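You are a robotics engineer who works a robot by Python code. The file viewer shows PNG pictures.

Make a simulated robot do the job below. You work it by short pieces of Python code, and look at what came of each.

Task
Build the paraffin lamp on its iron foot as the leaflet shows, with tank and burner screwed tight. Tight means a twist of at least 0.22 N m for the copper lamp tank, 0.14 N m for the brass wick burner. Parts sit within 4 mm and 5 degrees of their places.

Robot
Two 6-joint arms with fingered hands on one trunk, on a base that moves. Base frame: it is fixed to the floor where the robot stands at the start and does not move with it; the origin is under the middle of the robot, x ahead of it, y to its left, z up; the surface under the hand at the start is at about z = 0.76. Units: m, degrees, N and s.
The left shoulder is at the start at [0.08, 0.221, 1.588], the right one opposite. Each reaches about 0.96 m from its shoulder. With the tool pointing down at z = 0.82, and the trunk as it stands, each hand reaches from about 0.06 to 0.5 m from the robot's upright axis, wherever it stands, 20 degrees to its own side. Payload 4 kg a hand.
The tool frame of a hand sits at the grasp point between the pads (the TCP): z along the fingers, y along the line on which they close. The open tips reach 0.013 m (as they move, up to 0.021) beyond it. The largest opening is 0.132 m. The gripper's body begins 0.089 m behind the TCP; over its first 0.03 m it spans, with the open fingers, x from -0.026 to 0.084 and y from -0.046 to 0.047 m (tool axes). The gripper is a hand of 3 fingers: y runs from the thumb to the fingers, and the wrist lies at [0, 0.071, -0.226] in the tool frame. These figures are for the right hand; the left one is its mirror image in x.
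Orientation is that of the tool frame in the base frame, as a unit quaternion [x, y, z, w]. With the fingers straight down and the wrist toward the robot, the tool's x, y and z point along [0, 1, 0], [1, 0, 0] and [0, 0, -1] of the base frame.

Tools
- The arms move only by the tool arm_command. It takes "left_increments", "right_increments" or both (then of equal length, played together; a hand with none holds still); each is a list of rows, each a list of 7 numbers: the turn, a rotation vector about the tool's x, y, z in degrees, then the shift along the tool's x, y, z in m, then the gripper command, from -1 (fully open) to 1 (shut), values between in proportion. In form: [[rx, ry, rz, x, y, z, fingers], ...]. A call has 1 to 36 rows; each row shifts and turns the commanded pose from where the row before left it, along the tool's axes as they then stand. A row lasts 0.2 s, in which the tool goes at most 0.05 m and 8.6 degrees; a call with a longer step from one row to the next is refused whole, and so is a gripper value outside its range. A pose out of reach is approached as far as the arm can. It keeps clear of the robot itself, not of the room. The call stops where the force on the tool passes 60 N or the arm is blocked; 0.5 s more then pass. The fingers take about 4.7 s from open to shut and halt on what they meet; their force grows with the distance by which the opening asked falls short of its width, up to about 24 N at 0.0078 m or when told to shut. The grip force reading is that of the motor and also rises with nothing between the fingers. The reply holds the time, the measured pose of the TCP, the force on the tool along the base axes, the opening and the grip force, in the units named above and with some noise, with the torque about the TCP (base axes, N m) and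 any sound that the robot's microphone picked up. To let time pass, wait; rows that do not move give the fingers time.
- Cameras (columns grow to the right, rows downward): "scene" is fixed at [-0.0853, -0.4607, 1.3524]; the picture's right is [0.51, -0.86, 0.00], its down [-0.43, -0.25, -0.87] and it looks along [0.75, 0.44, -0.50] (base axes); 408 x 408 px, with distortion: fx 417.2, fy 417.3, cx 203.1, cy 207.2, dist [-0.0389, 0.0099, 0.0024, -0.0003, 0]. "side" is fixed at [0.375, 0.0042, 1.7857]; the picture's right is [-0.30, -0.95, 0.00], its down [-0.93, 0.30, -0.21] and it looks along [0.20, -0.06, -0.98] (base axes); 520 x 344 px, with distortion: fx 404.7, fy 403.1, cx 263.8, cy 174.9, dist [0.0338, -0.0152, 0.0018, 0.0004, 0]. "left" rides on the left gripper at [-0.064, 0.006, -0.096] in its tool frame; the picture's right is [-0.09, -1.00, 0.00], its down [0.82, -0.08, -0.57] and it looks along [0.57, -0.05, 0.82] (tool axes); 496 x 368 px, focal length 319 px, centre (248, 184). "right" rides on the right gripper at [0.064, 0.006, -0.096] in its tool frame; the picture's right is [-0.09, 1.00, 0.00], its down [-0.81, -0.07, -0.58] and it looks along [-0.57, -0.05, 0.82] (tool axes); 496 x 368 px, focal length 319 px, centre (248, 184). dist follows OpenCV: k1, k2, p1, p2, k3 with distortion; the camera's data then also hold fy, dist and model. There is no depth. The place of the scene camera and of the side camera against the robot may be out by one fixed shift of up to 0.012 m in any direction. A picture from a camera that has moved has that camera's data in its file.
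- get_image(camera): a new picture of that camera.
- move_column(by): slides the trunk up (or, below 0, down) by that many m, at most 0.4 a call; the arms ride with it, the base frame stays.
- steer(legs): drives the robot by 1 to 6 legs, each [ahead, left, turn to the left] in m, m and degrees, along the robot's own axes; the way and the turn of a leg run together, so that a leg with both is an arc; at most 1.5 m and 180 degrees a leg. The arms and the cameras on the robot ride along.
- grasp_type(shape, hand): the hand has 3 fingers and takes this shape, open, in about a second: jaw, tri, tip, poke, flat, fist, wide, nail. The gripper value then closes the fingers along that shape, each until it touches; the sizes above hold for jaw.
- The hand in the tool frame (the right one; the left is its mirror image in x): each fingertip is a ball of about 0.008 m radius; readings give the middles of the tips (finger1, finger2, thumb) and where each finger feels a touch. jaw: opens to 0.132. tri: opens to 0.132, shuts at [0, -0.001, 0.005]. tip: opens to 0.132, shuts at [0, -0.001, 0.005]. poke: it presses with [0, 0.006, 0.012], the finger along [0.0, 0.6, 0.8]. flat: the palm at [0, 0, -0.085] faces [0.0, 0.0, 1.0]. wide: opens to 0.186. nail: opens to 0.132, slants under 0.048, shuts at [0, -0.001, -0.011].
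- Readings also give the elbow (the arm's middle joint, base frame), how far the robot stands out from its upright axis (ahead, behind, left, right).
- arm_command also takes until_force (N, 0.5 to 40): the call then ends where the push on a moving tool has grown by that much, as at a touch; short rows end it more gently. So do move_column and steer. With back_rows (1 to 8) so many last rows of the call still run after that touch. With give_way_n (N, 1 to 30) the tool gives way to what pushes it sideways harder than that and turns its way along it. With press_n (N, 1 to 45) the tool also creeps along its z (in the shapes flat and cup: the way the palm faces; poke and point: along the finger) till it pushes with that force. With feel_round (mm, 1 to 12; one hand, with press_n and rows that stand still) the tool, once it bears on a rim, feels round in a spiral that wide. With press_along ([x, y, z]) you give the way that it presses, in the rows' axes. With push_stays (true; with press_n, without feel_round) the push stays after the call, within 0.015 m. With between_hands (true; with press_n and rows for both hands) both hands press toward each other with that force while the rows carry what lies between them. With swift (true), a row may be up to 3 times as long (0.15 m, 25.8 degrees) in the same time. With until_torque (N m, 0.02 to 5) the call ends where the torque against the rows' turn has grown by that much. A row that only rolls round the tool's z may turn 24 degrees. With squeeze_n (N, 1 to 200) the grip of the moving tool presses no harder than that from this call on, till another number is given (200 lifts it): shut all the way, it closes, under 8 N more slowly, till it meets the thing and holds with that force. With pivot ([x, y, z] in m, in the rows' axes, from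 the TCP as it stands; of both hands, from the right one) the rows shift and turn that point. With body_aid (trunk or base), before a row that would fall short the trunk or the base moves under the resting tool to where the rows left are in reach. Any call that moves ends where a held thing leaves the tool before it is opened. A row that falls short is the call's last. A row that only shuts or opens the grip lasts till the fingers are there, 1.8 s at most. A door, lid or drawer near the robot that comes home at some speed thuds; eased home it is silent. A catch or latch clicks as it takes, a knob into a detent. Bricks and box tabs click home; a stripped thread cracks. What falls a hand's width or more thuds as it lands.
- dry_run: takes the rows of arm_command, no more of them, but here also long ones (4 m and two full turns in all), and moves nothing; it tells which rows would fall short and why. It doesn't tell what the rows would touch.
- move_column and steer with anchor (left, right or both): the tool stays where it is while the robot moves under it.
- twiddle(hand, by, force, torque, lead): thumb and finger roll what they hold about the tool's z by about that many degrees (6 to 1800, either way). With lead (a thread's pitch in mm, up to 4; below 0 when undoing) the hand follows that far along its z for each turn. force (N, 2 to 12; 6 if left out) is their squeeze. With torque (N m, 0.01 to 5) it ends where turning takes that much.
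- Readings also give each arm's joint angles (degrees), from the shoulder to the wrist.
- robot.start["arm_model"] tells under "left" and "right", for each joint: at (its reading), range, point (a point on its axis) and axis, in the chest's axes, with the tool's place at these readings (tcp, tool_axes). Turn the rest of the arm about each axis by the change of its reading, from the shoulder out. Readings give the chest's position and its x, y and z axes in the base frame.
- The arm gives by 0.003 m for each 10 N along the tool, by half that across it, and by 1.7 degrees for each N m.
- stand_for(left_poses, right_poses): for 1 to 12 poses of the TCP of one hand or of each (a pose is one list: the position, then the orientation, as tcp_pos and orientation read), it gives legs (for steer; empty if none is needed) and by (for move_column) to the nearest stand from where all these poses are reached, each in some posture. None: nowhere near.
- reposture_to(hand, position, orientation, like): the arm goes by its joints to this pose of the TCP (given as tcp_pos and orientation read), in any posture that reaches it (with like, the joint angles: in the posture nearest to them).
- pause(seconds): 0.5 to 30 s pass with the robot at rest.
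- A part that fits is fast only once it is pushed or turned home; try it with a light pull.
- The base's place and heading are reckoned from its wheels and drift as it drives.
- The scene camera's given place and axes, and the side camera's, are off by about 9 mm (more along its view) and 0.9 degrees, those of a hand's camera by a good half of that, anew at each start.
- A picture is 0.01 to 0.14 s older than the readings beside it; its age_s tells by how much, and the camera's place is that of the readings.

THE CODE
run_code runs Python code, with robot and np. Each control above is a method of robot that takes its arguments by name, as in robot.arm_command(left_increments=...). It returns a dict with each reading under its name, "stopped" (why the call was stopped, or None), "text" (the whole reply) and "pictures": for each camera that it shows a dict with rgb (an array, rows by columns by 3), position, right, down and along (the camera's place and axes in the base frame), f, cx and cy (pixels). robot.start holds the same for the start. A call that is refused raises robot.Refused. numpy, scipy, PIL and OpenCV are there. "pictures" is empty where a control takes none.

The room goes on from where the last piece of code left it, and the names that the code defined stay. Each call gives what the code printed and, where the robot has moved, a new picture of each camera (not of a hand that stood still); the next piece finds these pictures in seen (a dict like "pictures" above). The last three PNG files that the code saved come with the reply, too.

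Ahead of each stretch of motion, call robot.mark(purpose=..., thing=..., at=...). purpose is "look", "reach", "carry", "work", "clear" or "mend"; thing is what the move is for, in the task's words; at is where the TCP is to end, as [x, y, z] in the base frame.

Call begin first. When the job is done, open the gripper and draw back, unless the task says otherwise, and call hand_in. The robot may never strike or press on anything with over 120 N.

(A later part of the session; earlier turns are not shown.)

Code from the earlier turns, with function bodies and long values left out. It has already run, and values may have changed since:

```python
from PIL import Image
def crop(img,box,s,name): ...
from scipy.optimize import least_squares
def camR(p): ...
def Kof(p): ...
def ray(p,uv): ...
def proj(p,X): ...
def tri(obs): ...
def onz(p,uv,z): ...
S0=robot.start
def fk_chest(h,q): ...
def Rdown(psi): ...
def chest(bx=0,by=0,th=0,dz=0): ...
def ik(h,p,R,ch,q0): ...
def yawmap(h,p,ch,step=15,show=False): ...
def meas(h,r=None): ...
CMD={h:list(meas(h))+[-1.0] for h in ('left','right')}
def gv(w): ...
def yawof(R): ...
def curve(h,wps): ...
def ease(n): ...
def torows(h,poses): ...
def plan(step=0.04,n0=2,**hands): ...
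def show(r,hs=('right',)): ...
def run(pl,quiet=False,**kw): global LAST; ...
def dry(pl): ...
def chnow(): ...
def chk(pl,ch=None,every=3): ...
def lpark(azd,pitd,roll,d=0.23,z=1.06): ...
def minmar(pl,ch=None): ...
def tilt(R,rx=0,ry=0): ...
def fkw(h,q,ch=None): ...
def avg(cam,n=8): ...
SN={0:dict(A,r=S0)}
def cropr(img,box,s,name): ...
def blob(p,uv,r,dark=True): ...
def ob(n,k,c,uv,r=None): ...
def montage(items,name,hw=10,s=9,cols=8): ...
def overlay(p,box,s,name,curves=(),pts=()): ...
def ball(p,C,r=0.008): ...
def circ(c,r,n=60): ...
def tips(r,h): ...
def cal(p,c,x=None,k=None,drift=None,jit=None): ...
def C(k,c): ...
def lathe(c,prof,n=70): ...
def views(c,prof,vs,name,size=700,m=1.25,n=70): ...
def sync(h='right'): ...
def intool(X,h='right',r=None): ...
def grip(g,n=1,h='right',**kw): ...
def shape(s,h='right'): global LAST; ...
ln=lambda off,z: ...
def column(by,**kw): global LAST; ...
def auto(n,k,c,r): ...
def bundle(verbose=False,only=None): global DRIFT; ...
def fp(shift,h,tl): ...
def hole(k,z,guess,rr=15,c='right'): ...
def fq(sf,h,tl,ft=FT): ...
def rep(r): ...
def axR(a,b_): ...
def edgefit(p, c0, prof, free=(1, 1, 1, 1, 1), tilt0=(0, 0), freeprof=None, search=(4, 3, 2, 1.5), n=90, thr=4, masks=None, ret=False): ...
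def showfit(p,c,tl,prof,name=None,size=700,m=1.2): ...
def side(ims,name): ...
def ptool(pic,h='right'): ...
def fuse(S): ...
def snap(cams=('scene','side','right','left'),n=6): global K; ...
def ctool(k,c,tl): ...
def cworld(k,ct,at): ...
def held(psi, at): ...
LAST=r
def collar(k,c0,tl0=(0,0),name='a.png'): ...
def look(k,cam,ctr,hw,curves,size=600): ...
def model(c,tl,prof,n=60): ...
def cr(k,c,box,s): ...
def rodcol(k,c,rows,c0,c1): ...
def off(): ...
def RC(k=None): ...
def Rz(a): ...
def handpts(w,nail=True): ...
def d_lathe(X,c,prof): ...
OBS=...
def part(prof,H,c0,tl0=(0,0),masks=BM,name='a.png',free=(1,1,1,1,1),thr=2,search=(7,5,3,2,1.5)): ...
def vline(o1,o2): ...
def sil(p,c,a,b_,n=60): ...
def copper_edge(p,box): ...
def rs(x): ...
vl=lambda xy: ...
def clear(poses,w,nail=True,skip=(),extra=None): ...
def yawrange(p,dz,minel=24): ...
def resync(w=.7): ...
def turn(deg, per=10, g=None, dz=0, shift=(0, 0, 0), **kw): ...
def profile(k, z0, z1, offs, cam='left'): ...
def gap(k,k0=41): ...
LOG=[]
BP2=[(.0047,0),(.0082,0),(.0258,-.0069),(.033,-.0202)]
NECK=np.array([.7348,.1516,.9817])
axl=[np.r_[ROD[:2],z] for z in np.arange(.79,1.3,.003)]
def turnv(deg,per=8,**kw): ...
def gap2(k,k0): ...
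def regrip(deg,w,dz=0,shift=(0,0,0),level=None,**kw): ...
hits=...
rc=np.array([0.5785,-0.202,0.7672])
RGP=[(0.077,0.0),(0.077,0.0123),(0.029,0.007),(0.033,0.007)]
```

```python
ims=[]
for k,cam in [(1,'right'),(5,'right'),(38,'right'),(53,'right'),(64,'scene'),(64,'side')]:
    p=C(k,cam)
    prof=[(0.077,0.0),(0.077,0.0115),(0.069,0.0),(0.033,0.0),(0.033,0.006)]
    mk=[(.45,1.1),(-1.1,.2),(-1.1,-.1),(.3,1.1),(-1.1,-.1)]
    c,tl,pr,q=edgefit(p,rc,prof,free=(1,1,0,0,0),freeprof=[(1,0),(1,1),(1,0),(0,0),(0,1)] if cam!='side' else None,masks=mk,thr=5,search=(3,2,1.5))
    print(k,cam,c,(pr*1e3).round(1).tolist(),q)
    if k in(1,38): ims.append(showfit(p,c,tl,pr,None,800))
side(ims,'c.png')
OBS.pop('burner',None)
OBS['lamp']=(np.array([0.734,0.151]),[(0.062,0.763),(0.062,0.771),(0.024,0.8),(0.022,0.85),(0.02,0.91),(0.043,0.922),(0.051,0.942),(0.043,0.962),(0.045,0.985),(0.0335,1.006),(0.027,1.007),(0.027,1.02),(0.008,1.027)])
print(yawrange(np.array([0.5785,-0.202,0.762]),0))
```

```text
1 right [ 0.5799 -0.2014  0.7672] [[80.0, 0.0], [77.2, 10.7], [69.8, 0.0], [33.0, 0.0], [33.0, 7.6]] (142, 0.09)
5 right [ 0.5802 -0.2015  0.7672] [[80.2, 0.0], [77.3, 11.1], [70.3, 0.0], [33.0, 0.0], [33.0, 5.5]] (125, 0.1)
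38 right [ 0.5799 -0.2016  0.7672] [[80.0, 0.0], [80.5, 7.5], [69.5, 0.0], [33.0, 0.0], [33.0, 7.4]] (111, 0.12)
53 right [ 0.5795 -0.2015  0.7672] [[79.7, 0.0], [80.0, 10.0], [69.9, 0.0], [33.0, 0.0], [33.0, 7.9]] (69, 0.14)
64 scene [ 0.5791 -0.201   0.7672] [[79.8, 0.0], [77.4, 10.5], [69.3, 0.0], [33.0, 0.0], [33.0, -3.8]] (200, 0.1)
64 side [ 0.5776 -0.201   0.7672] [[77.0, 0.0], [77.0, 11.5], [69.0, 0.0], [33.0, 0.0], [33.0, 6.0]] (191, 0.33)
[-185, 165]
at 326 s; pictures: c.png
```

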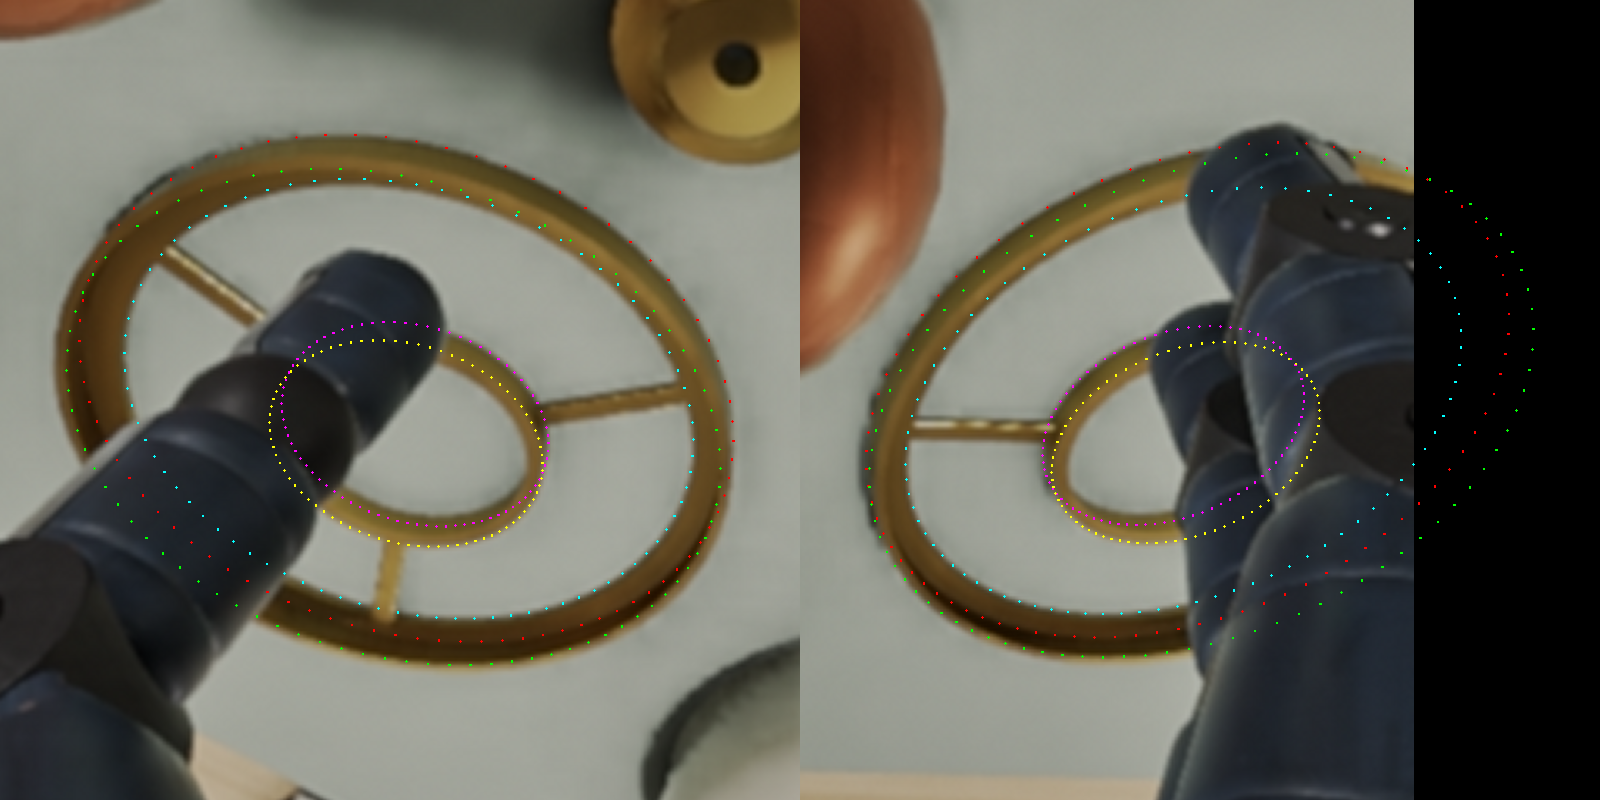

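```python
rc=np.array([0.5798,-0.2015,0.7672])
robot.mark(purpose='clear',thing='brass wick burner',at=[0.734,0.150,1.06])
r=grip(gv(.066),1); sync()
p0=CMD['right'][0].copy()
pl=plan(step=.04,right=[(p0+[0,0,0.035],90,gv(.07)),((0.715,0.10,1.075),93,gv(.10)),((0.63,-0.10,1.00),102,-1),((0.582,-0.197,0.88),105,-1),((0.5798,-0.2015,0.815),105,-1)])
print(minmar(pl)); print(clear(pl[0]['right'][2:],.10,nail=False), clear(pl[0]['right'][5:],.132,nail=False))
for p,R,g in pl[0]['right']: print(p,round(g,2))
dry(pl)
```

```text
right pos [0.7341 0.1501 1.0206] yaw 87.5 z [ 0.0042  0.0099 -0.9999] w 0.0651 grip 0.1 F [0.7, 0.1, 0.3] M [0.01, 0.0, 0.02]
t 327.1 stopped None {'left_mean force': [0.06, -0.15, 0.34], 'right_mean force': [0.15, -0.57, -0.55], "right joints allow a turn about the tool's z of": [20.0, -110.0]}
[('right', 20, np.float64(-3.5), np.float64(0.0001), array([ -2.,  -2.,   0.,  75., -43., -69., -88.]))]
{'shade': 52, 'chim': 95, 'lamp': 33, 'leaflet': 121, 'wall': 157} {'shade': 43, 'chim': 86, 'lamp': 34, 'leaflet': 112, 'wall': 142}
[0.7341 0.1501 1.0274] -0.01
[0.7341 0.1501 1.0455] -0.04
[0.7331 0.1474 1.0606] -0.14
[0.7247 0.1251 1.0711] -0.34
[0.7139 0.0973 1.075 ] -0.52
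[0.7028 0.0695 1.0717] -0.6
[0.6898 0.0379 1.0639] -0.67
[0.6758 0.0045 1.0525] -0.75
[ 0.6615 -0.0291  1.0385] -0.82
[ 0.6476 -0.0609  1.023 ] -0.89
[ 0.635  -0.0892  1.0069] -0.97
[ 0.6235 -0.1137  0.9902] -1.0
[ 0.6113 -0.1388  0.969 ] -1.0
[ 0.5994 -0.1625  0.9443] -1.0
[ 0.5896 -0.1821  0.9179] -1.0
[ 0.5833 -0.1945  0.8916] -1.0
[ 0.5813 -0.1985  0.8664] -1.0
[ 0.5802 -0.2007  0.841 ] -1.0
[ 0.5798 -0.2014  0.8215] -1.0
[ 0.5798 -0.2015  0.815 ] -1.0
right hand would fall short: row 4, 5, 6 (row 4: joint 5 at its end (1 is at the shoulder); short by 0.01 m and 0.0 degrees; another posture of the arm reaches the last pose; with body_aid the robot looks for a place from which the rows are in reach)
right fingertips at the last pose, as now bent (base frame): [[0.558, -0.167, 0.812], [0.581, -0.161, 0.811], [0.591, -0.243, 0.813]]
at 327 s; pictures: scene, right, side
```

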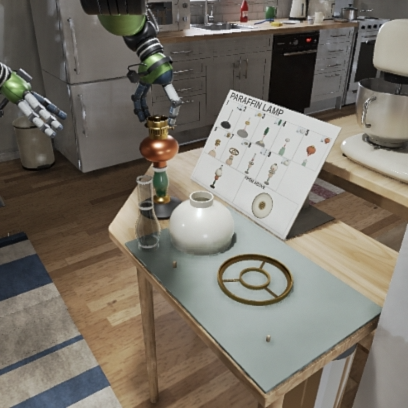

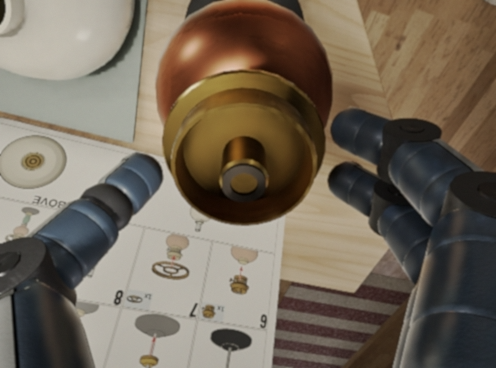

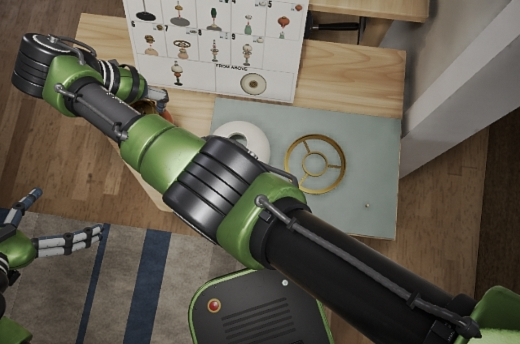

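```python
snap()
print(BP2)
ga=np.array([0.734,0.151,1.020])
side([look(K,'right',ga,0.05,model(ga+[0,0,.007],(0,0),BP2),800),look(K,'left',ga,0.06,model(ga+[0,0,.007],(0,0),BP2),800)],'a.png')
pl=plan(step=.04,right=[(p0+[0,0,0.035],101,gv(.07)),((0.715,0.10,1.07),114,gv(.10)),((0.63,-0.10,1.00),115,-1),((0.582,-0.197,0.88),115,-1),((0.5798,-0.2015,0.815),115,-1)])
print(minmar(pl)); print(clear(pl[0]['right'][2:],.10,nail=False), clear(pl[0]['right'][5:],.132,nail=False))
dry(pl)
```

```text
snap 65 pos [0.7346 0.1499 1.0203] meas-cmd mm [ 0.5 -0.2 -0.3] [-0.02 -0.08  0.08]
[(0.0047, 0), (0.0082, 0), (0.0258, -0.0069), (0.033, -0.0202)]
[('right', 21, np.float64(5.6), np.float64(0.0001), array([ -1.,  -4.,   0.,  77., -42., -62., -97.]))]
{'shade': 61, 'chim': 92, 'lamp': 29, 'leaflet': 115, 'wall': 163} {'shade': 56, 'chim': 82, 'lamp': 38, 'leaflet': 104, 'wall': 151}
every row is in reach
right fingertips at the last pose, as now bent (base frame): [[0.552, -0.171, 0.812], [0.574, -0.161, 0.812], [0.598, -0.24, 0.813]]
at 327 s; pictures: scene, side, a.png
```

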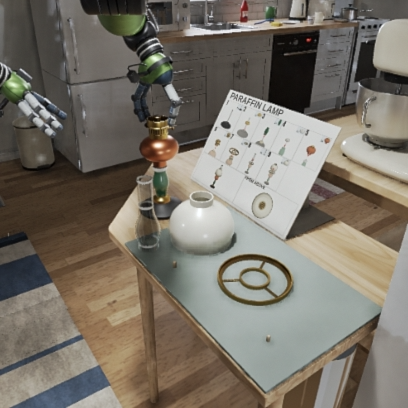

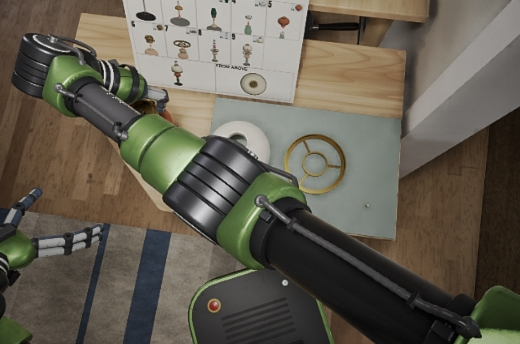

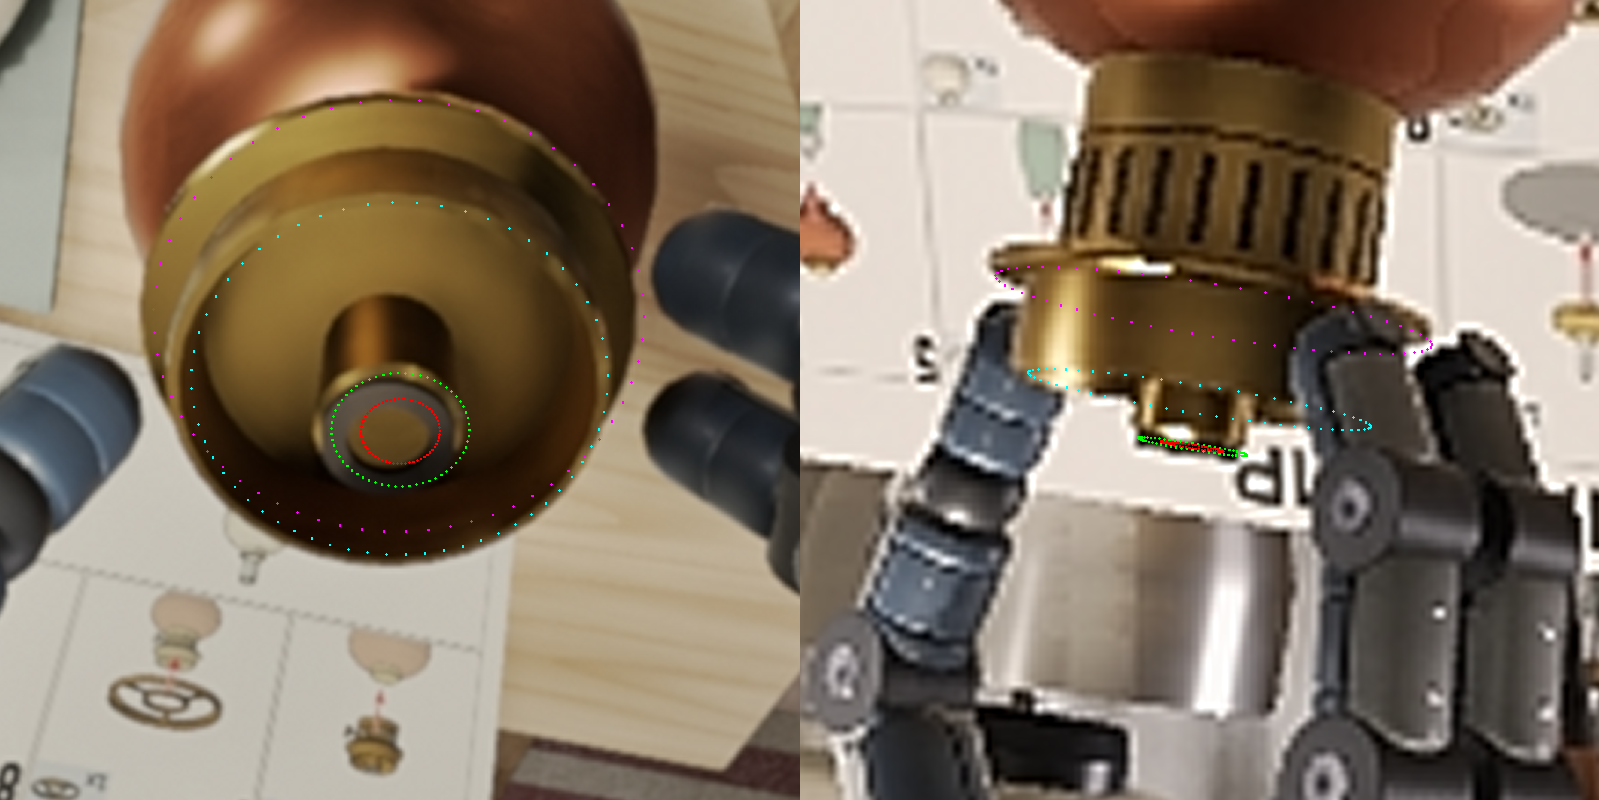

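```python
c,tl,_,q=edgefit(RC(),ga+[0,-.001,.007],BP2,free=(1,1,1,0,0),masks=[None,None,(-1.1,0),(0,1.1)],thr=3,search=(5,3,2,1.5)); print('burner wick top',c,q); BW=c.copy()
robot.mark(purpose='reach',thing='brass shade ring',at=[0.5798,-0.2015,0.765])
r=run(pl)
r=shape('wide')
snap()
RGP=[(0.080,0.0),(0.080,0.0105),(0.070,0.0),(0.033,0.0),(0.033,0.006)]
tp=meas('right')[0]
side([look(K,'scene',tp+[0,0,0.02],0.14,[],900),look(K,'side',tp,0.16,[],900)],'b.png')
```

```text
burner wick top [0.7318 0.1498 1.0313] (227, 0.41)
right pos [ 0.5801 -0.2032  0.817 ] yaw 115.1 z [-0.0026 -0.0067 -1.    ] w 0.1316 grip 0.0 F [0.3, 0.0, -0.8] M [-0.03, -0.04, 0.01]
t 331.8 stopped None {"right joints allow a turn about the tool's z of": [300.0, -50.0]}
right pos [ 0.5802 -0.2032  0.817 ] yaw 115.1 z [-0.0007 -0.0063 -1.    ] w 0.184 grip 0.2 F [-0.1, -0.6, -1.1] M [-0.02, 0.02, -0.04]
t 332.7 stopped None {}
[[0.0123, 0.1016, -0.012], [-0.012, 0.1006, -0.012], [0.0003, -0.1016, -0.0129]]
snap 66 pos [ 0.5801 -0.2026  0.8168] meas-cmd mm [ 0.3 -1.1  1.8] [-0.31  0.03  0.08]
at 333 s; pictures: scene, right, side, b.png
```

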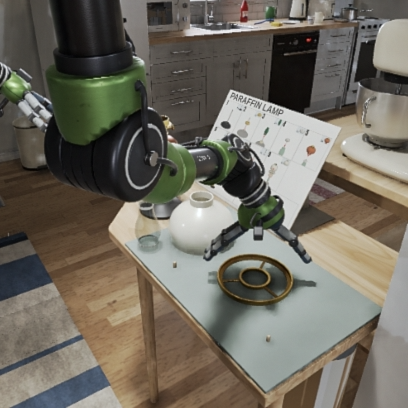

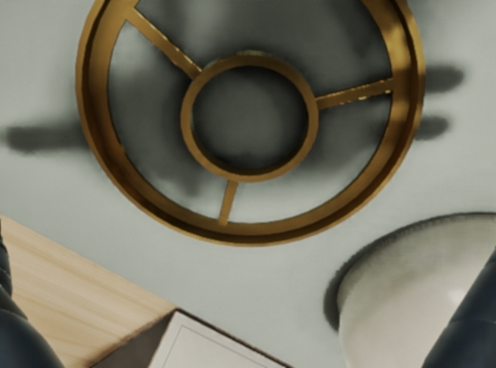

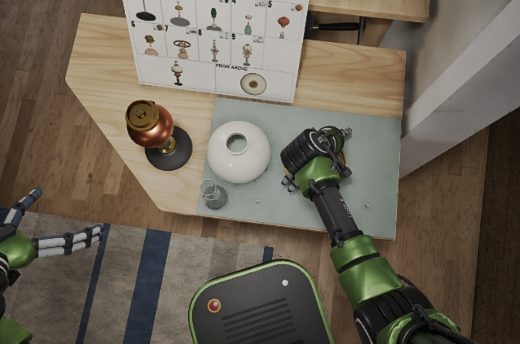

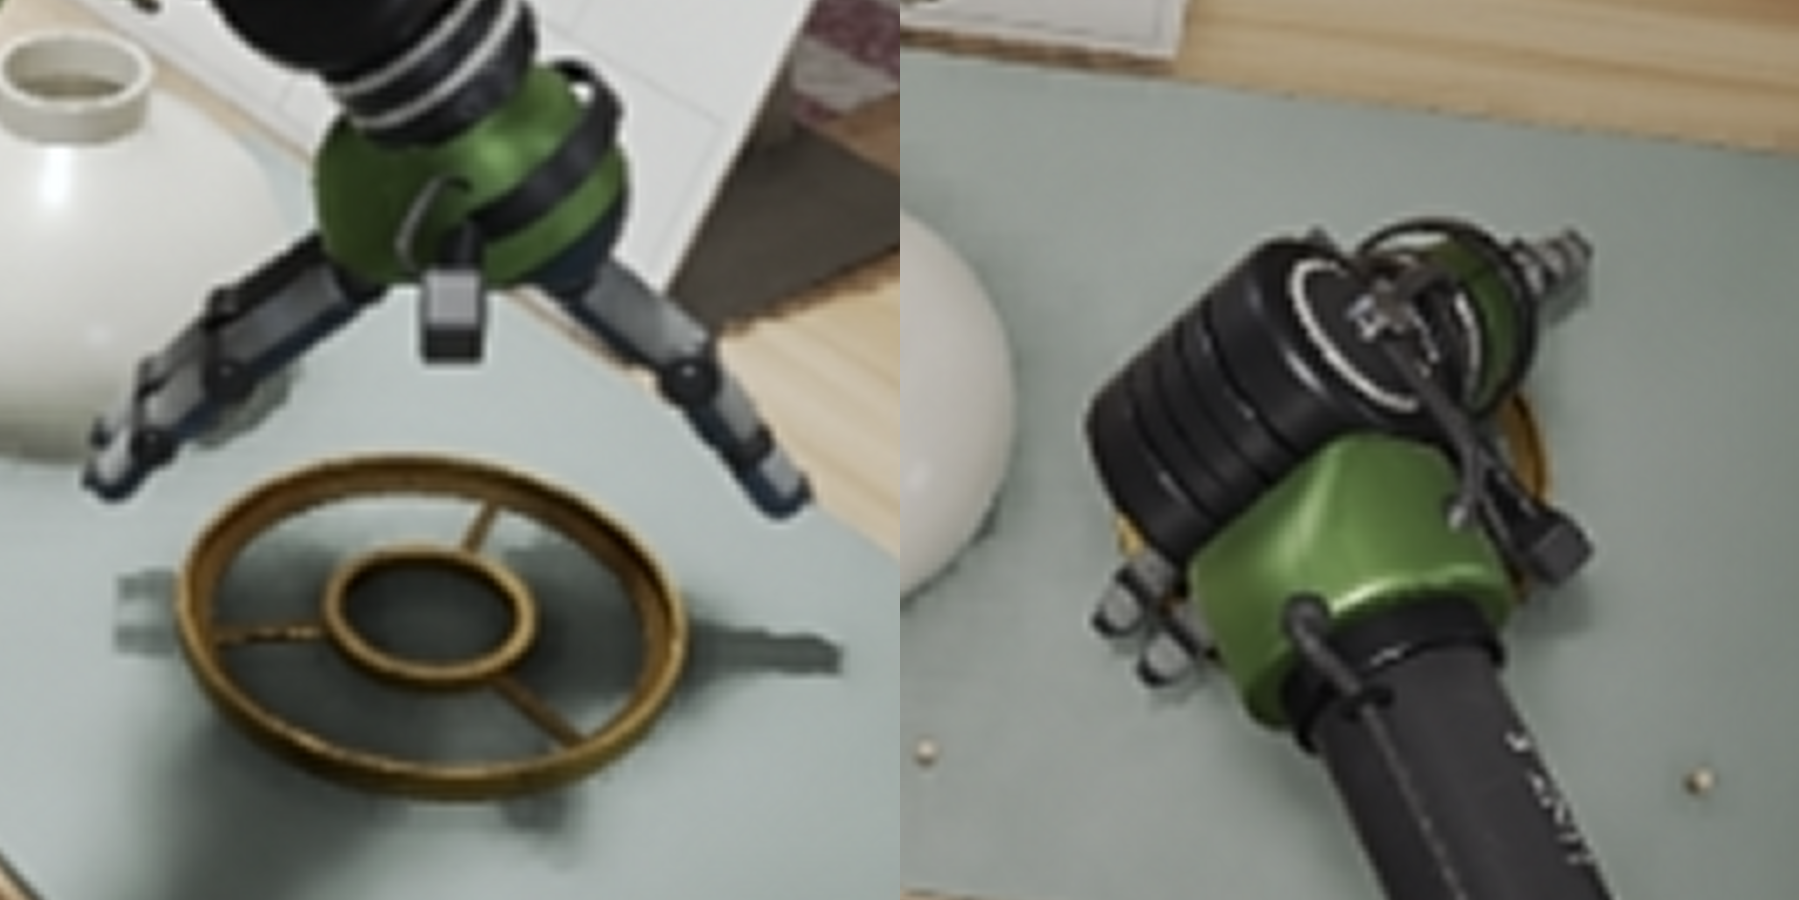

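```python
p=C(K,'scene'); ctr=tp+[0,0,0.02]; u0=proj(p,ctr)[0]; hw=0.14*p['f']/np.linalg.norm(ctr-p['position'])
P,R=meas('right')
def onplane(uv,x):
    tgt=u0+(np.array(uv)-450)/450*hw
    s=least_squares(lambda yz:proj(p,P+R@[x,yz[0],yz[1]])[0]-tgt,[0,0]); return s.x
F=[onplane(u,.018) for u in [(232,377),(150,441)]]+[onplane((113,477),.012)]
T=[onplane(u,.008) for u in [(686,381),(750,452)]]+[onplane((780,495),0)]
for n,J in (('finger',F),('thumb',T)):
    print(n,J)
    for a,b in zip(J,J[1:]):
        d=b-a; print('  len',np.linalg.norm(d).round(4),'slant out',np.degrees(np.arctan2(abs(d[0]),d[1])).round(1))
RG2=[(0.080,0.0105),(0.070,0.0),(0.033,0.006),(0.070,0.003)]
c,tl,pr,q=edgefit(RC(),rc,RG2,free=(1,1,0,0,0),freeprof=[(0,1),(1,0),(1,1),(0,1)],masks=[(-1.1,.6),(-1.1,.6),(-1.1,.1),(2,3)],thr=5,search=(6,4,3,2,1.5)); print(c,pr,q)
showfit(RC(),c,tl,np.vstack([pr[:3],[0.029,0.006]]),'a.png',1000,1.0)
```

```text
finger [array([ 0.0669, -0.0552]), array([ 0.091 , -0.0303]), array([ 0.1026, -0.0117])]
  len 0.0346 slant out 44.1
  len 0.022 slant out 32.0
thumb [array([-0.0674, -0.0553]), array([-0.089 , -0.0308]), array([-0.1014, -0.0096])]
  len 0.0326 slant out 41.5
  len 0.0246 slant out 30.5
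[ 0.5796 -0.2012  0.7672] [[ 0.08    0.0111]
 [ 0.0698  0.    ]
 [ 0.0353 -0.0021]
 [ 0.07    0.003 ]] (140, 0.13)
at 333 s; pictures: a.png
```

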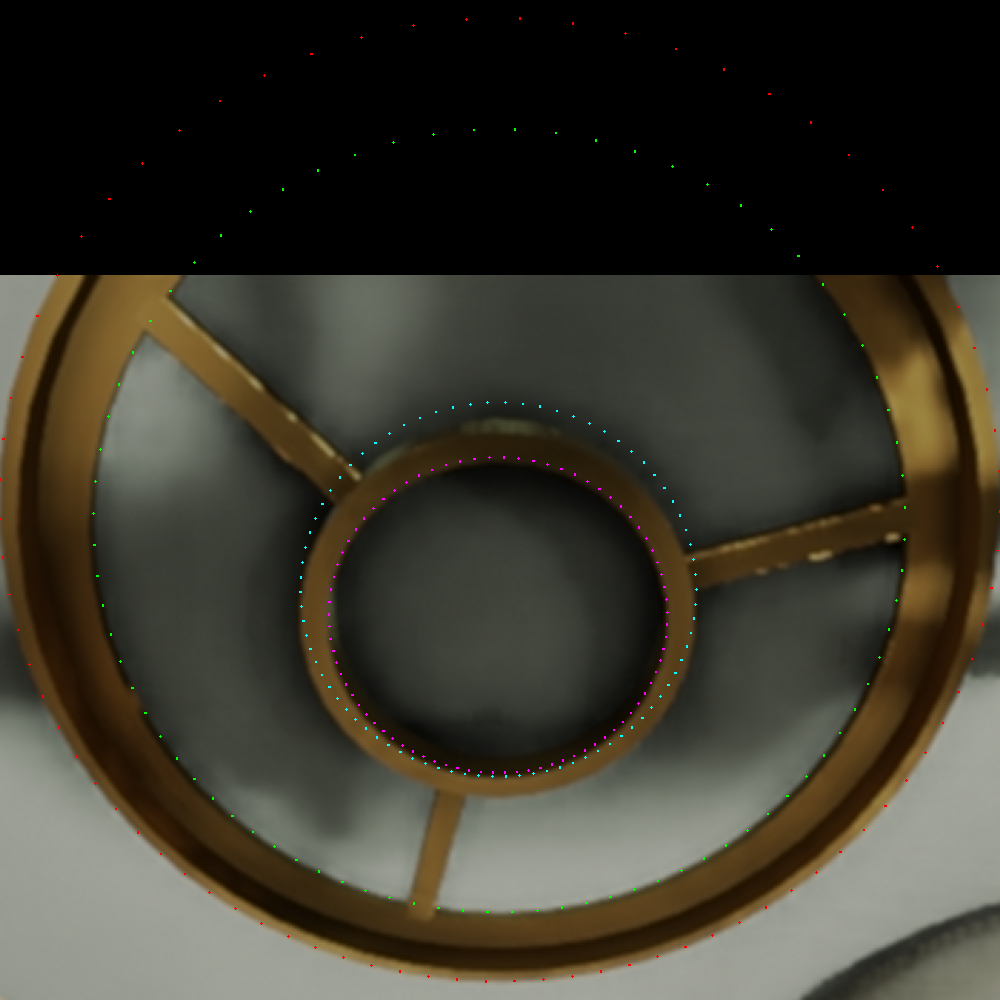

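```python
gw=lambda w: float(np.clip(1-2*w/0.186,-1,1))
c2,tl2,_,q=edgefit(RC(),c,[(0.080,0.011),(0.070,0.0),(0.029,0.006)],masks=[(-1.1,.6),(-1.1,.6),(0,1.1)],thr=5,search=(3,2,1.5)); print(c2,tl2,q)
resync()
rc=np.array([0.5796,-0.2012,0.7672])
Rr=tilt(Rdown(115),rx=-0.25)
print('tip heights',(np.array([[0,.088,-.012],[0,-.088,-.0129]])@Rr.T)[:,2])
r=run(plan(step=.02,right=[((rc[0],rc[1],0.79),Rr,gw(.176)),((rc[0],rc[1],0.769),Rr,gw(.172))]))
r=run(plan(step=.002,right=[((rc[0],rc[1],0.759),Rr,gw(.172))]),until_force=3)
snap(); print(tips(LAST,'right'),LAST['right_fingertips'],LAST.get('right_touch'))
tp=meas('right')[0]
side([look(K,'scene',tp+[0,0,0.02],0.125,[],1100),look(K,'side',tp,0.14,[],700)],'b.png')
```

```text
[ 0.5801 -0.2011  0.7675] [-0.0031  0.013 ] (166, 0.19)
tip heights [0.0124 0.0125]
right pos [ 0.5794 -0.2028  0.7694] yaw 115.1 z [-0.0039 -0.0009 -1.    ] w 0.1692 grip 0.1 F [1.0, 0.8, 2.8] M [-0.04, -0.03, 0.01]
t 334.1 stopped None {'right_touch': [[0.0118, 0.092, 0.0013], [-0.0132, 0.0924, 0.0006], [0.0002, -0.0923, 0.0003]], "right joints allow a turn about the tool's z of": [290.0, -40.0]}
right pos [ 0.5791 -0.2027  0.7676] yaw 115.1 z [-0.0063  0.0007 -1.    ] w 0.1708 grip 0.0 F [0.0, -0.8, 1.3] M [-0.02, 0.01, 0.04]
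t 335.6 stopped stopped in row 5 (right hand): the force on the tool changed by as much as was asked; the commanded pose now lies on the row's line, as far along as the tool got {'right_touch': [[0.0108, 0.0943, -0.0006], None, [-0.0001, -0.0951, -0.0013]], "right joints allow a turn about the tool's z of": [290.0, -40.0], 'stopped in row 5 (right hand)': "the force on the tool changed by as much as was asked; the commanded pose now lies on the row's line, as far along as the tool got"}
snap 67 pos [ 0.5791 -0.202   0.7677] meas-cmd mm [-0.   0.7  0.1] [ 0.04 -0.01 -0.01]
[[ 0.5287 -0.1227  0.7761]
 [ 0.5507 -0.113   0.7758]
 [ 0.6196 -0.288   0.7766]] [[0.0118, 0.0939, -0.0081], [-0.0122, 0.0933, -0.008], [-0.0005, -0.0944, -0.0093]] [[0.0108, 0.0943, -0.0006], None, [-0.0001, -0.0951, -0.0013]]
at 336 s; pictures: scene, right, side, b.png
```

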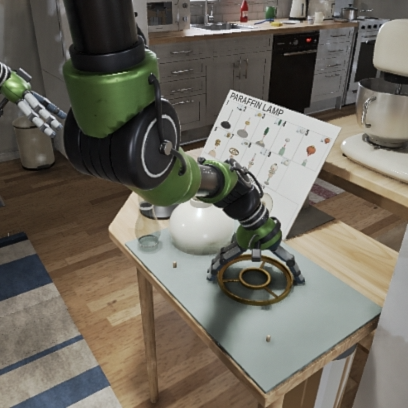

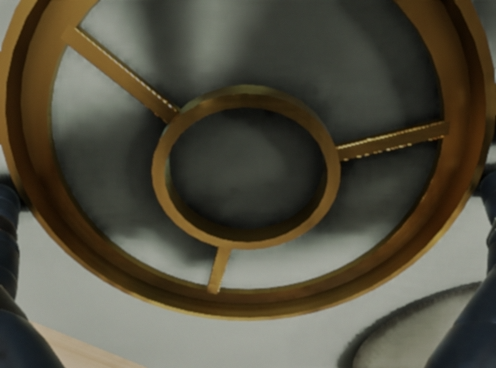

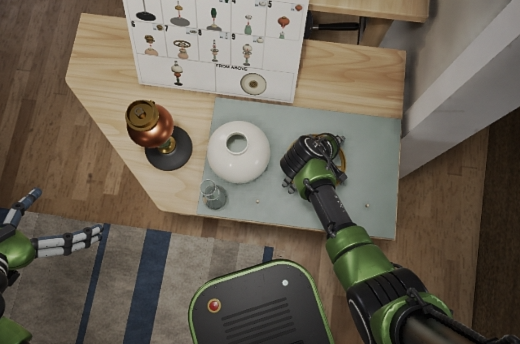

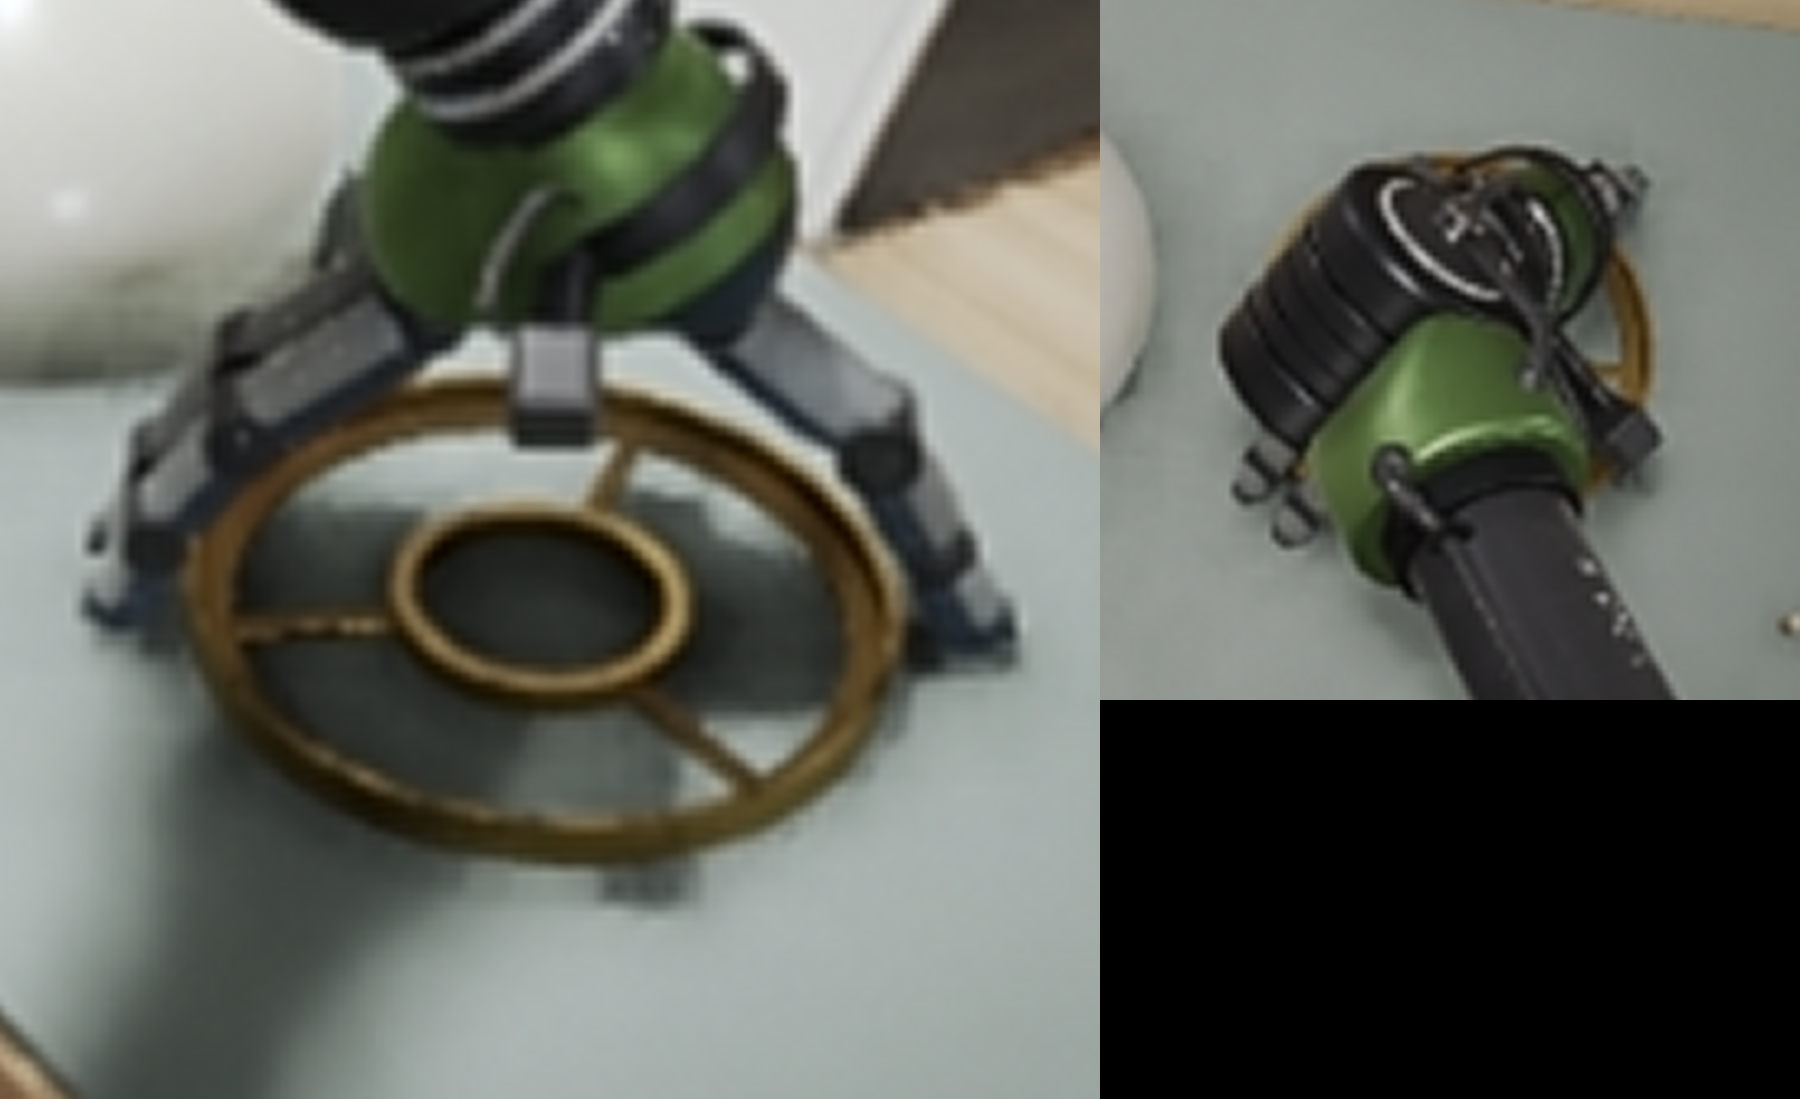

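```python
for k in sorted(SN):
    r=SN[k].get('r')
    if not r or not r.get('right_touch'): continue
    P,R=meas('right',r); out=[]
    for t,c_ in zip(r['right_fingertips'],r['right_touch']):
        if c_ is None: out.append(None); continue
        d=np.array(c_)-t; out.append((round(float(np.degrees(np.arctan2(d[2],np.hypot(d[0],d[1]))))),round(float(np.linalg.norm(d))*1e3,1)))
    print(k,r['clock'],r['right_shape'],P.round(3),'w',r['right_width'],'G',r['right_grip_force'],'Fz',r['right_ft_force'][2],'Mz',r['right_moment'][2],out)
```

```text
2 14.4 jaw [ 0.455 -0.166  0.782] w 0.0657 G 0.0 Fz 0.8 Mz -0.03 [(64, 11.2), None, None]
3 16.6 jaw [ 0.456 -0.165  0.784] w 0.0373 G 5.1 Fz 8.0 Mz -0.01 [(36, 6.2), (33, 7.0), (42, 7.5)]
6 29.4 nail [ 0.455 -0.168  0.769] w 0.0511 G 0.0 Fz 0.2 Mz 0.04 [None, None, (77, 11.4)]
7 31.9 nail [ 0.454 -0.168  0.766] w 0.0401 G 4.9 Fz 3.6 Mz -0.02 [(16, 6.7), (16, 7.2), (41, 6.5)]
8 33.3 nail [ 0.453 -0.168  0.766] w 0.0403 G 2.0 Fz 12.1 Mz -0.03 [(32, 7.3), (33, 7.5), (68, 8.4)]
12 48.1 nail [ 0.44  -0.159  0.763] w 0.0465 G 0.1 Fz 2.0 Mz 0.02 [(50, 8.4), (51, 8.6), None]
13 49.1 nail [ 0.44  -0.159  0.763] w 0.0408 G 6.7 Fz 1.5 Mz 0.03 [(15, 6.2), (31, 5.2), (6, 7.5)]
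14 50.7 nail [ 0.447 -0.162  0.78 ] w 0.0291 G 0.0 Fz 1.2 Mz -0.02 [None, None, (65, 11.9)]
16 56.8 nail [ 0.427 -0.155  0.763] w 0.0404 G 4.5 Fz 0.1 Mz 0.01 [(14, 6.9), (14, 7.6), (11, 6.5)]
17 60.9 nail [ 0.419 -0.151  0.762] w 0.0404 G 3.9 Fz 4.4 Mz 0.04 [(15, 6.9), (16, 5.9), (13, 8.0)]
18 65.1 nail [ 0.414 -0.148  0.759] w 0.0405 G 6.0 Fz 2.9 Mz 0.01 [(-9, 6.5), (-7, 7.3), (-1, 7.2)]
19 66.3 nail [ 0.414 -0.147  0.757] w 0.0395 G 14.6 Fz 1.5 Mz 0.0 [(-14, 5.2), (1, 6.4), (-13, 6.2)]
20 70.3 nail [ 0.454 -0.167  0.789] w 0.0391 G 14.1 Fz -0.2 Mz 0.05 [(2, 7.1), (-13, 6.0), (6, 6.5)]
21 81.8 nail [0.703 0.135 0.93 ] w 0.0383 G 14.3 Fz -0.7 Mz -0.01 [(0, 6.4), (1, 5.9), (-5, 6.5)]
22 84.9 nail [0.732 0.152 0.906] w 0.0384 G 14.3 Fz -1.1 Mz -0.01 [(-6, 7.1), (0, 6.8), (5, 6.9)]
23 89.5 nail [0.733 0.151 0.887] w 0.0384 G 14.1 Fz -0.5 Mz 0.02 [(1, 7.0), (1, 4.8), (-10, 6.9)]
24 91.0 nail [0.734 0.15  0.885] w 0.0386 G 13.8 Fz -0.9 Mz 0.0 [(-2, 6.0), (3, 5.8), (-5, 6.4)]
25 94.0 nail [0.735 0.15  0.832] w 0.038 G 13.9 Fz -1.8 Mz 0.01 [(-14, 7.3), (3, 5.9), (-3, 6.3)]
28 103.0 nail [ 0.528 -0.033  0.794] w 0.0366 G 10.4 Fz -0.2 Mz 0.02 [(3, 6.9), (-3, 6.5), (4, 5.8)]
29 107.1 nail [0.733 0.152 0.943] w 0.036 G 10.3 Fz -2.5 Mz -0.02 [(-6, 7.2), (10, 7.2), (2, 7.1)]
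30 110.8 nail [0.733 0.149 0.914] w 0.0357 G 9.6 Fz -1.1 Mz -0.01 [(0, 7.0), (15, 7.2), (3, 6.6)]
31 118.3 nail [0.736 0.15  0.832] w 0.0357 G 10.3 Fz 1.2 Mz -0.01 [(-11, 6.4), (5, 6.9), (-2, 7.2)]
33 130.9 nail [ 0.782 -0.041  0.766] w 0.0301 G 12.1 Fz 5.4 Mz -0.01 [(22, 8.2), (30, 9.7), (21, 5.0)]
34 132.4 nail [ 0.782 -0.041  0.78 ] w 0.0294 G 12.0 Fz -0.3 Mz -0.04 [(23, 6.6), (23, 7.5), (-1, 6.2)]
35 138.6 nail [0.735 0.149 0.911] w 0.0286 G 8.4 Fz 0.2 Mz 0.0 [(18, 7.8), (27, 7.8), (-2, 7.2)]
36 144.9 nail [0.735 0.151 0.879] w 0.0295 G 11.6 Fz 2.8 Mz 0.0 [(17, 7.2), (36, 7.1), (7, 5.6)]
39 156.1 jaw [ 0.438 -0.292  0.82 ] w 0.0916 G 17.9 Fz -1.4 Mz 0.01 [(0, 5.5), (-10, 6.0), (-1, 6.3)]
40 163.0 jaw [0.736 0.152 0.968] w 0.0916 G 17.4 Fz -2.1 Mz 0.02 [(1, 5.7), (-8, 6.0), (-6, 6.2)]
41 166.9 jaw [0.735 0.153 0.951] w 0.0914 G 18.1 Fz -0.9 Mz -0.01 [(-12, 5.3), (-10, 6.0), (-8, 6.4)]
42 170.4 jaw [0.734 0.15  0.951] w 0.0908 G 18.5 Fz 0.1 Mz 0.04 [(3, 5.4), (-12, 6.0), (-11, 6.7)]
43 177.6 jaw [0.734 0.15  0.949] w 0.0905 G 18.0 Fz 3.4 Mz 0.05 [(-9, 5.1), (-17, 5.7), (-20, 6.4)]
44 184.7 jaw [0.735 0.15  0.947] w 0.091 G 17.9 Fz -0.2 Mz 0.07 [(-12, 5.1), (-9, 4.9), (-30, 7.9)]
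45 191.2 jaw [0.734 0.15  0.949] w 0.0939 G 10.1 Fz 0.3 Mz 0.05 [(-11, 6.4), (-27, 6.0), (-15, 7.9)]
46 197.5 jaw [0.735 0.15  0.949] w 0.0943 G 10.1 Fz 0.9 Mz 0.03 [(-7, 6.2), (-33, 6.0), (-3, 6.5)]
47 204.5 jaw [0.735 0.15  0.949] w 0.0945 G 10.3 Fz -0.2 Mz -0.01 [(-23, 6.3), (-13, 5.2), (-17, 6.0)]
48 211.5 jaw [0.735 0.15  0.948] w 0.0931 G 9.8 Fz 0.6 Mz 0.03 [(-23, 6.2), (-21, 5.9), (-12, 6.2)]
49 245.7 jaw [0.734 0.15  0.948] w 0.0967 G 10.1 Fz 1.4 Mz 0.04 [(6, 3.8), (5, 4.8), (12, 6.8)]
50 252.6 jaw [0.735 0.151 0.947] w 0.0948 G 13.0 Fz -1.0 Mz -0.17 [(-23, 5.5), (-22, 5.7), (10, 5.6)]
51 258.1 jaw [0.735 0.151 0.947] w 0.0932 G 17.7 Fz -0.5 Mz 0.39 [(-18, 7.0), (-10, 5.3), (15, 5.4)]
54 268.8 jaw [ 0.571 -0.36   0.817] w 0.0483 G 14.0 Fz -0.8 Mz -0.01 [(-2, 5.1), (-2, 5.7), (-5, 5.5)]
55 270.0 jaw [ 0.571 -0.36   0.843] w 0.0483 G 13.8 Fz -1.4 Mz 0.01 [(-6, 4.7), (-4, 5.3), (-5, 5.8)]
56 275.4 jaw [0.738 0.154 1.038] w 0.0483 G 13.3 Fz -0.2 Mz 0.01 [(1, 4.7), (-9, 5.5), (6, 5.4)]
57 278.6 jaw [0.736 0.152 1.026] w 0.0484 G 14.0 Fz -0.4 Mz 0.0 [(-2, 6.3), (-7, 6.6), (5, 5.7)]
58 282.4 jaw [0.734 0.151 1.025] w 0.0485 G 13.4 Fz -0.2 Mz 0.05 [(6, 5.0), (-7, 6.2), (5, 6.2)]
59 290.2 jaw [0.735 0.15  1.023] w 0.0476 G 13.8 Fz 1.6 Mz 0.01 [(6, 5.7), (12, 4.5), (14, 5.3)]
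60 297.9 jaw [0.736 0.151 1.021] w 0.0499 G 13.6 Fz -1.0 Mz 0.01 [(63, 10.5), (59, 10.8), (5, 5.8)]
61 305.4 jaw [0.735 0.15  1.02 ] w 0.0493 G 14.0 Fz 3.7 Mz 0.04 [(57, 8.2), (63, 10.5), (-4, 5.8)]
62 322.7 jaw [0.735 0.15  1.02 ] w 0.0496 G 14.0 Fz 0.3 Mz -0.15 [(56, 9.4), (61, 10.2), (2, 6.8)]
63 325.9 jaw [0.735 0.15  1.02 ] w 0.0491 G 18.0 Fz 0.5 Mz 0.29 [(51, 10.9), (56, 10.7), (1, 6.1)]
64 325.9 jaw [0.735 0.15  1.02 ] w 0.0491 G 18.0 Fz 0.5 Mz 0.29 [(51, 10.9), (56, 10.7), (1, 6.1)]
67 335.6 wide [ 0.579 -0.202  0.768] w 0.1708 G 0.0 Fz 1.3 Mz 0.04 [(82, 7.6), None, (84, 8.0)]
at 336 s; pictures: none, as the robot has not moved
```

```python
RG3=[(0.080,0.011),(0.070,0.004),(0.029,0.006),(0.033,0.006),(0.0765,0.011),(0.070,0.0)]
c,tl,pr,q=edgefit(RC(),rc,RG3,free=(1,1,0,0,0),freeprof=[(0,1),(0,1),(1,1),(1,1),(1,0),(1,0)],masks=[(-1.1,.6),(-1.1,-.5),None,(-1.1,.4),(-1.1,.6),(-1.1,.6)],thr=3,search=(4,3,2,1.5),n=140); print(c,pr*1e3,q)
im0=showfit(RC(),c,tl,pr,None,1000,.85)
p,R,_=CMD['right']; xy=rc[:2]+[0.0002,0.0]
ps=[(np.r_[xy,p[2]+.0015],R,gw(.166)),(np.r_[xy,p[2]+.003],R,gw(.160))]+[(np.r_[xy,p[2]+.003],R,1.0)]*3
r=run(({'right':ps},{'right':torows('right',ps)}),squeeze_n=12,press_n=4)
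snap(); print(tips(LAST,'right'),LAST['right_fingertips'],LAST.get('right_touch'))
tp=meas('right')[0]
side([look(K,'scene',tp+[0,0,0.02],0.125,[],900),im0],'a.png')
```

```text
[ 0.579  -0.2016  0.7672] [[80.     11.4775]
 [70.      3.1005]
 [28.9762  8.0169]
 [33.6165  8.0012]
 [77.8418 11.    ]
 [70.0356  0.    ]] (537, 0.11)
right pos [ 0.5806 -0.1998  0.7711] yaw 115.1 z [-0.0015 -0.0024 -1.    ] w 0.1621 grip 11.6 F [-0.5, -0.6, 6.8] M [-0.09, -0.05, 0.01]
t 336.8 stopped None {'left_mean force': [-0.17, -0.05, -0.14], 'right_mean force': [-0.75, -0.64, 8.4], 'right_touch': [[0.0106, 0.0821, -0.0035], [-0.0095, 0.0811, -0.0035], [-0.0006, -0.0804, -0.0021]], "right joints allow a turn about the tool's z of": [290.0, -40.0]}
snap 68 pos [ 0.5814 -0.1997  0.7719] meas-cmd mm [0.8 0.1 0.8] [ 0.04  0.04 -0.04]
[[ 0.5326 -0.1272  0.7737]
 [ 0.5549 -0.1165  0.774 ]
 [ 0.6169 -0.2778  0.7748]] [[0.0127, 0.0861, -0.0027], [-0.012, 0.0863, -0.0031], [0.0002, -0.086, -0.0036]] [[0.0106, 0.0821, -0.0035], [-0.0095, 0.0811, -0.0035], [-0.0006, -0.0804, -0.0021]]
at 337 s; pictures: scene, right, side, a.png
```

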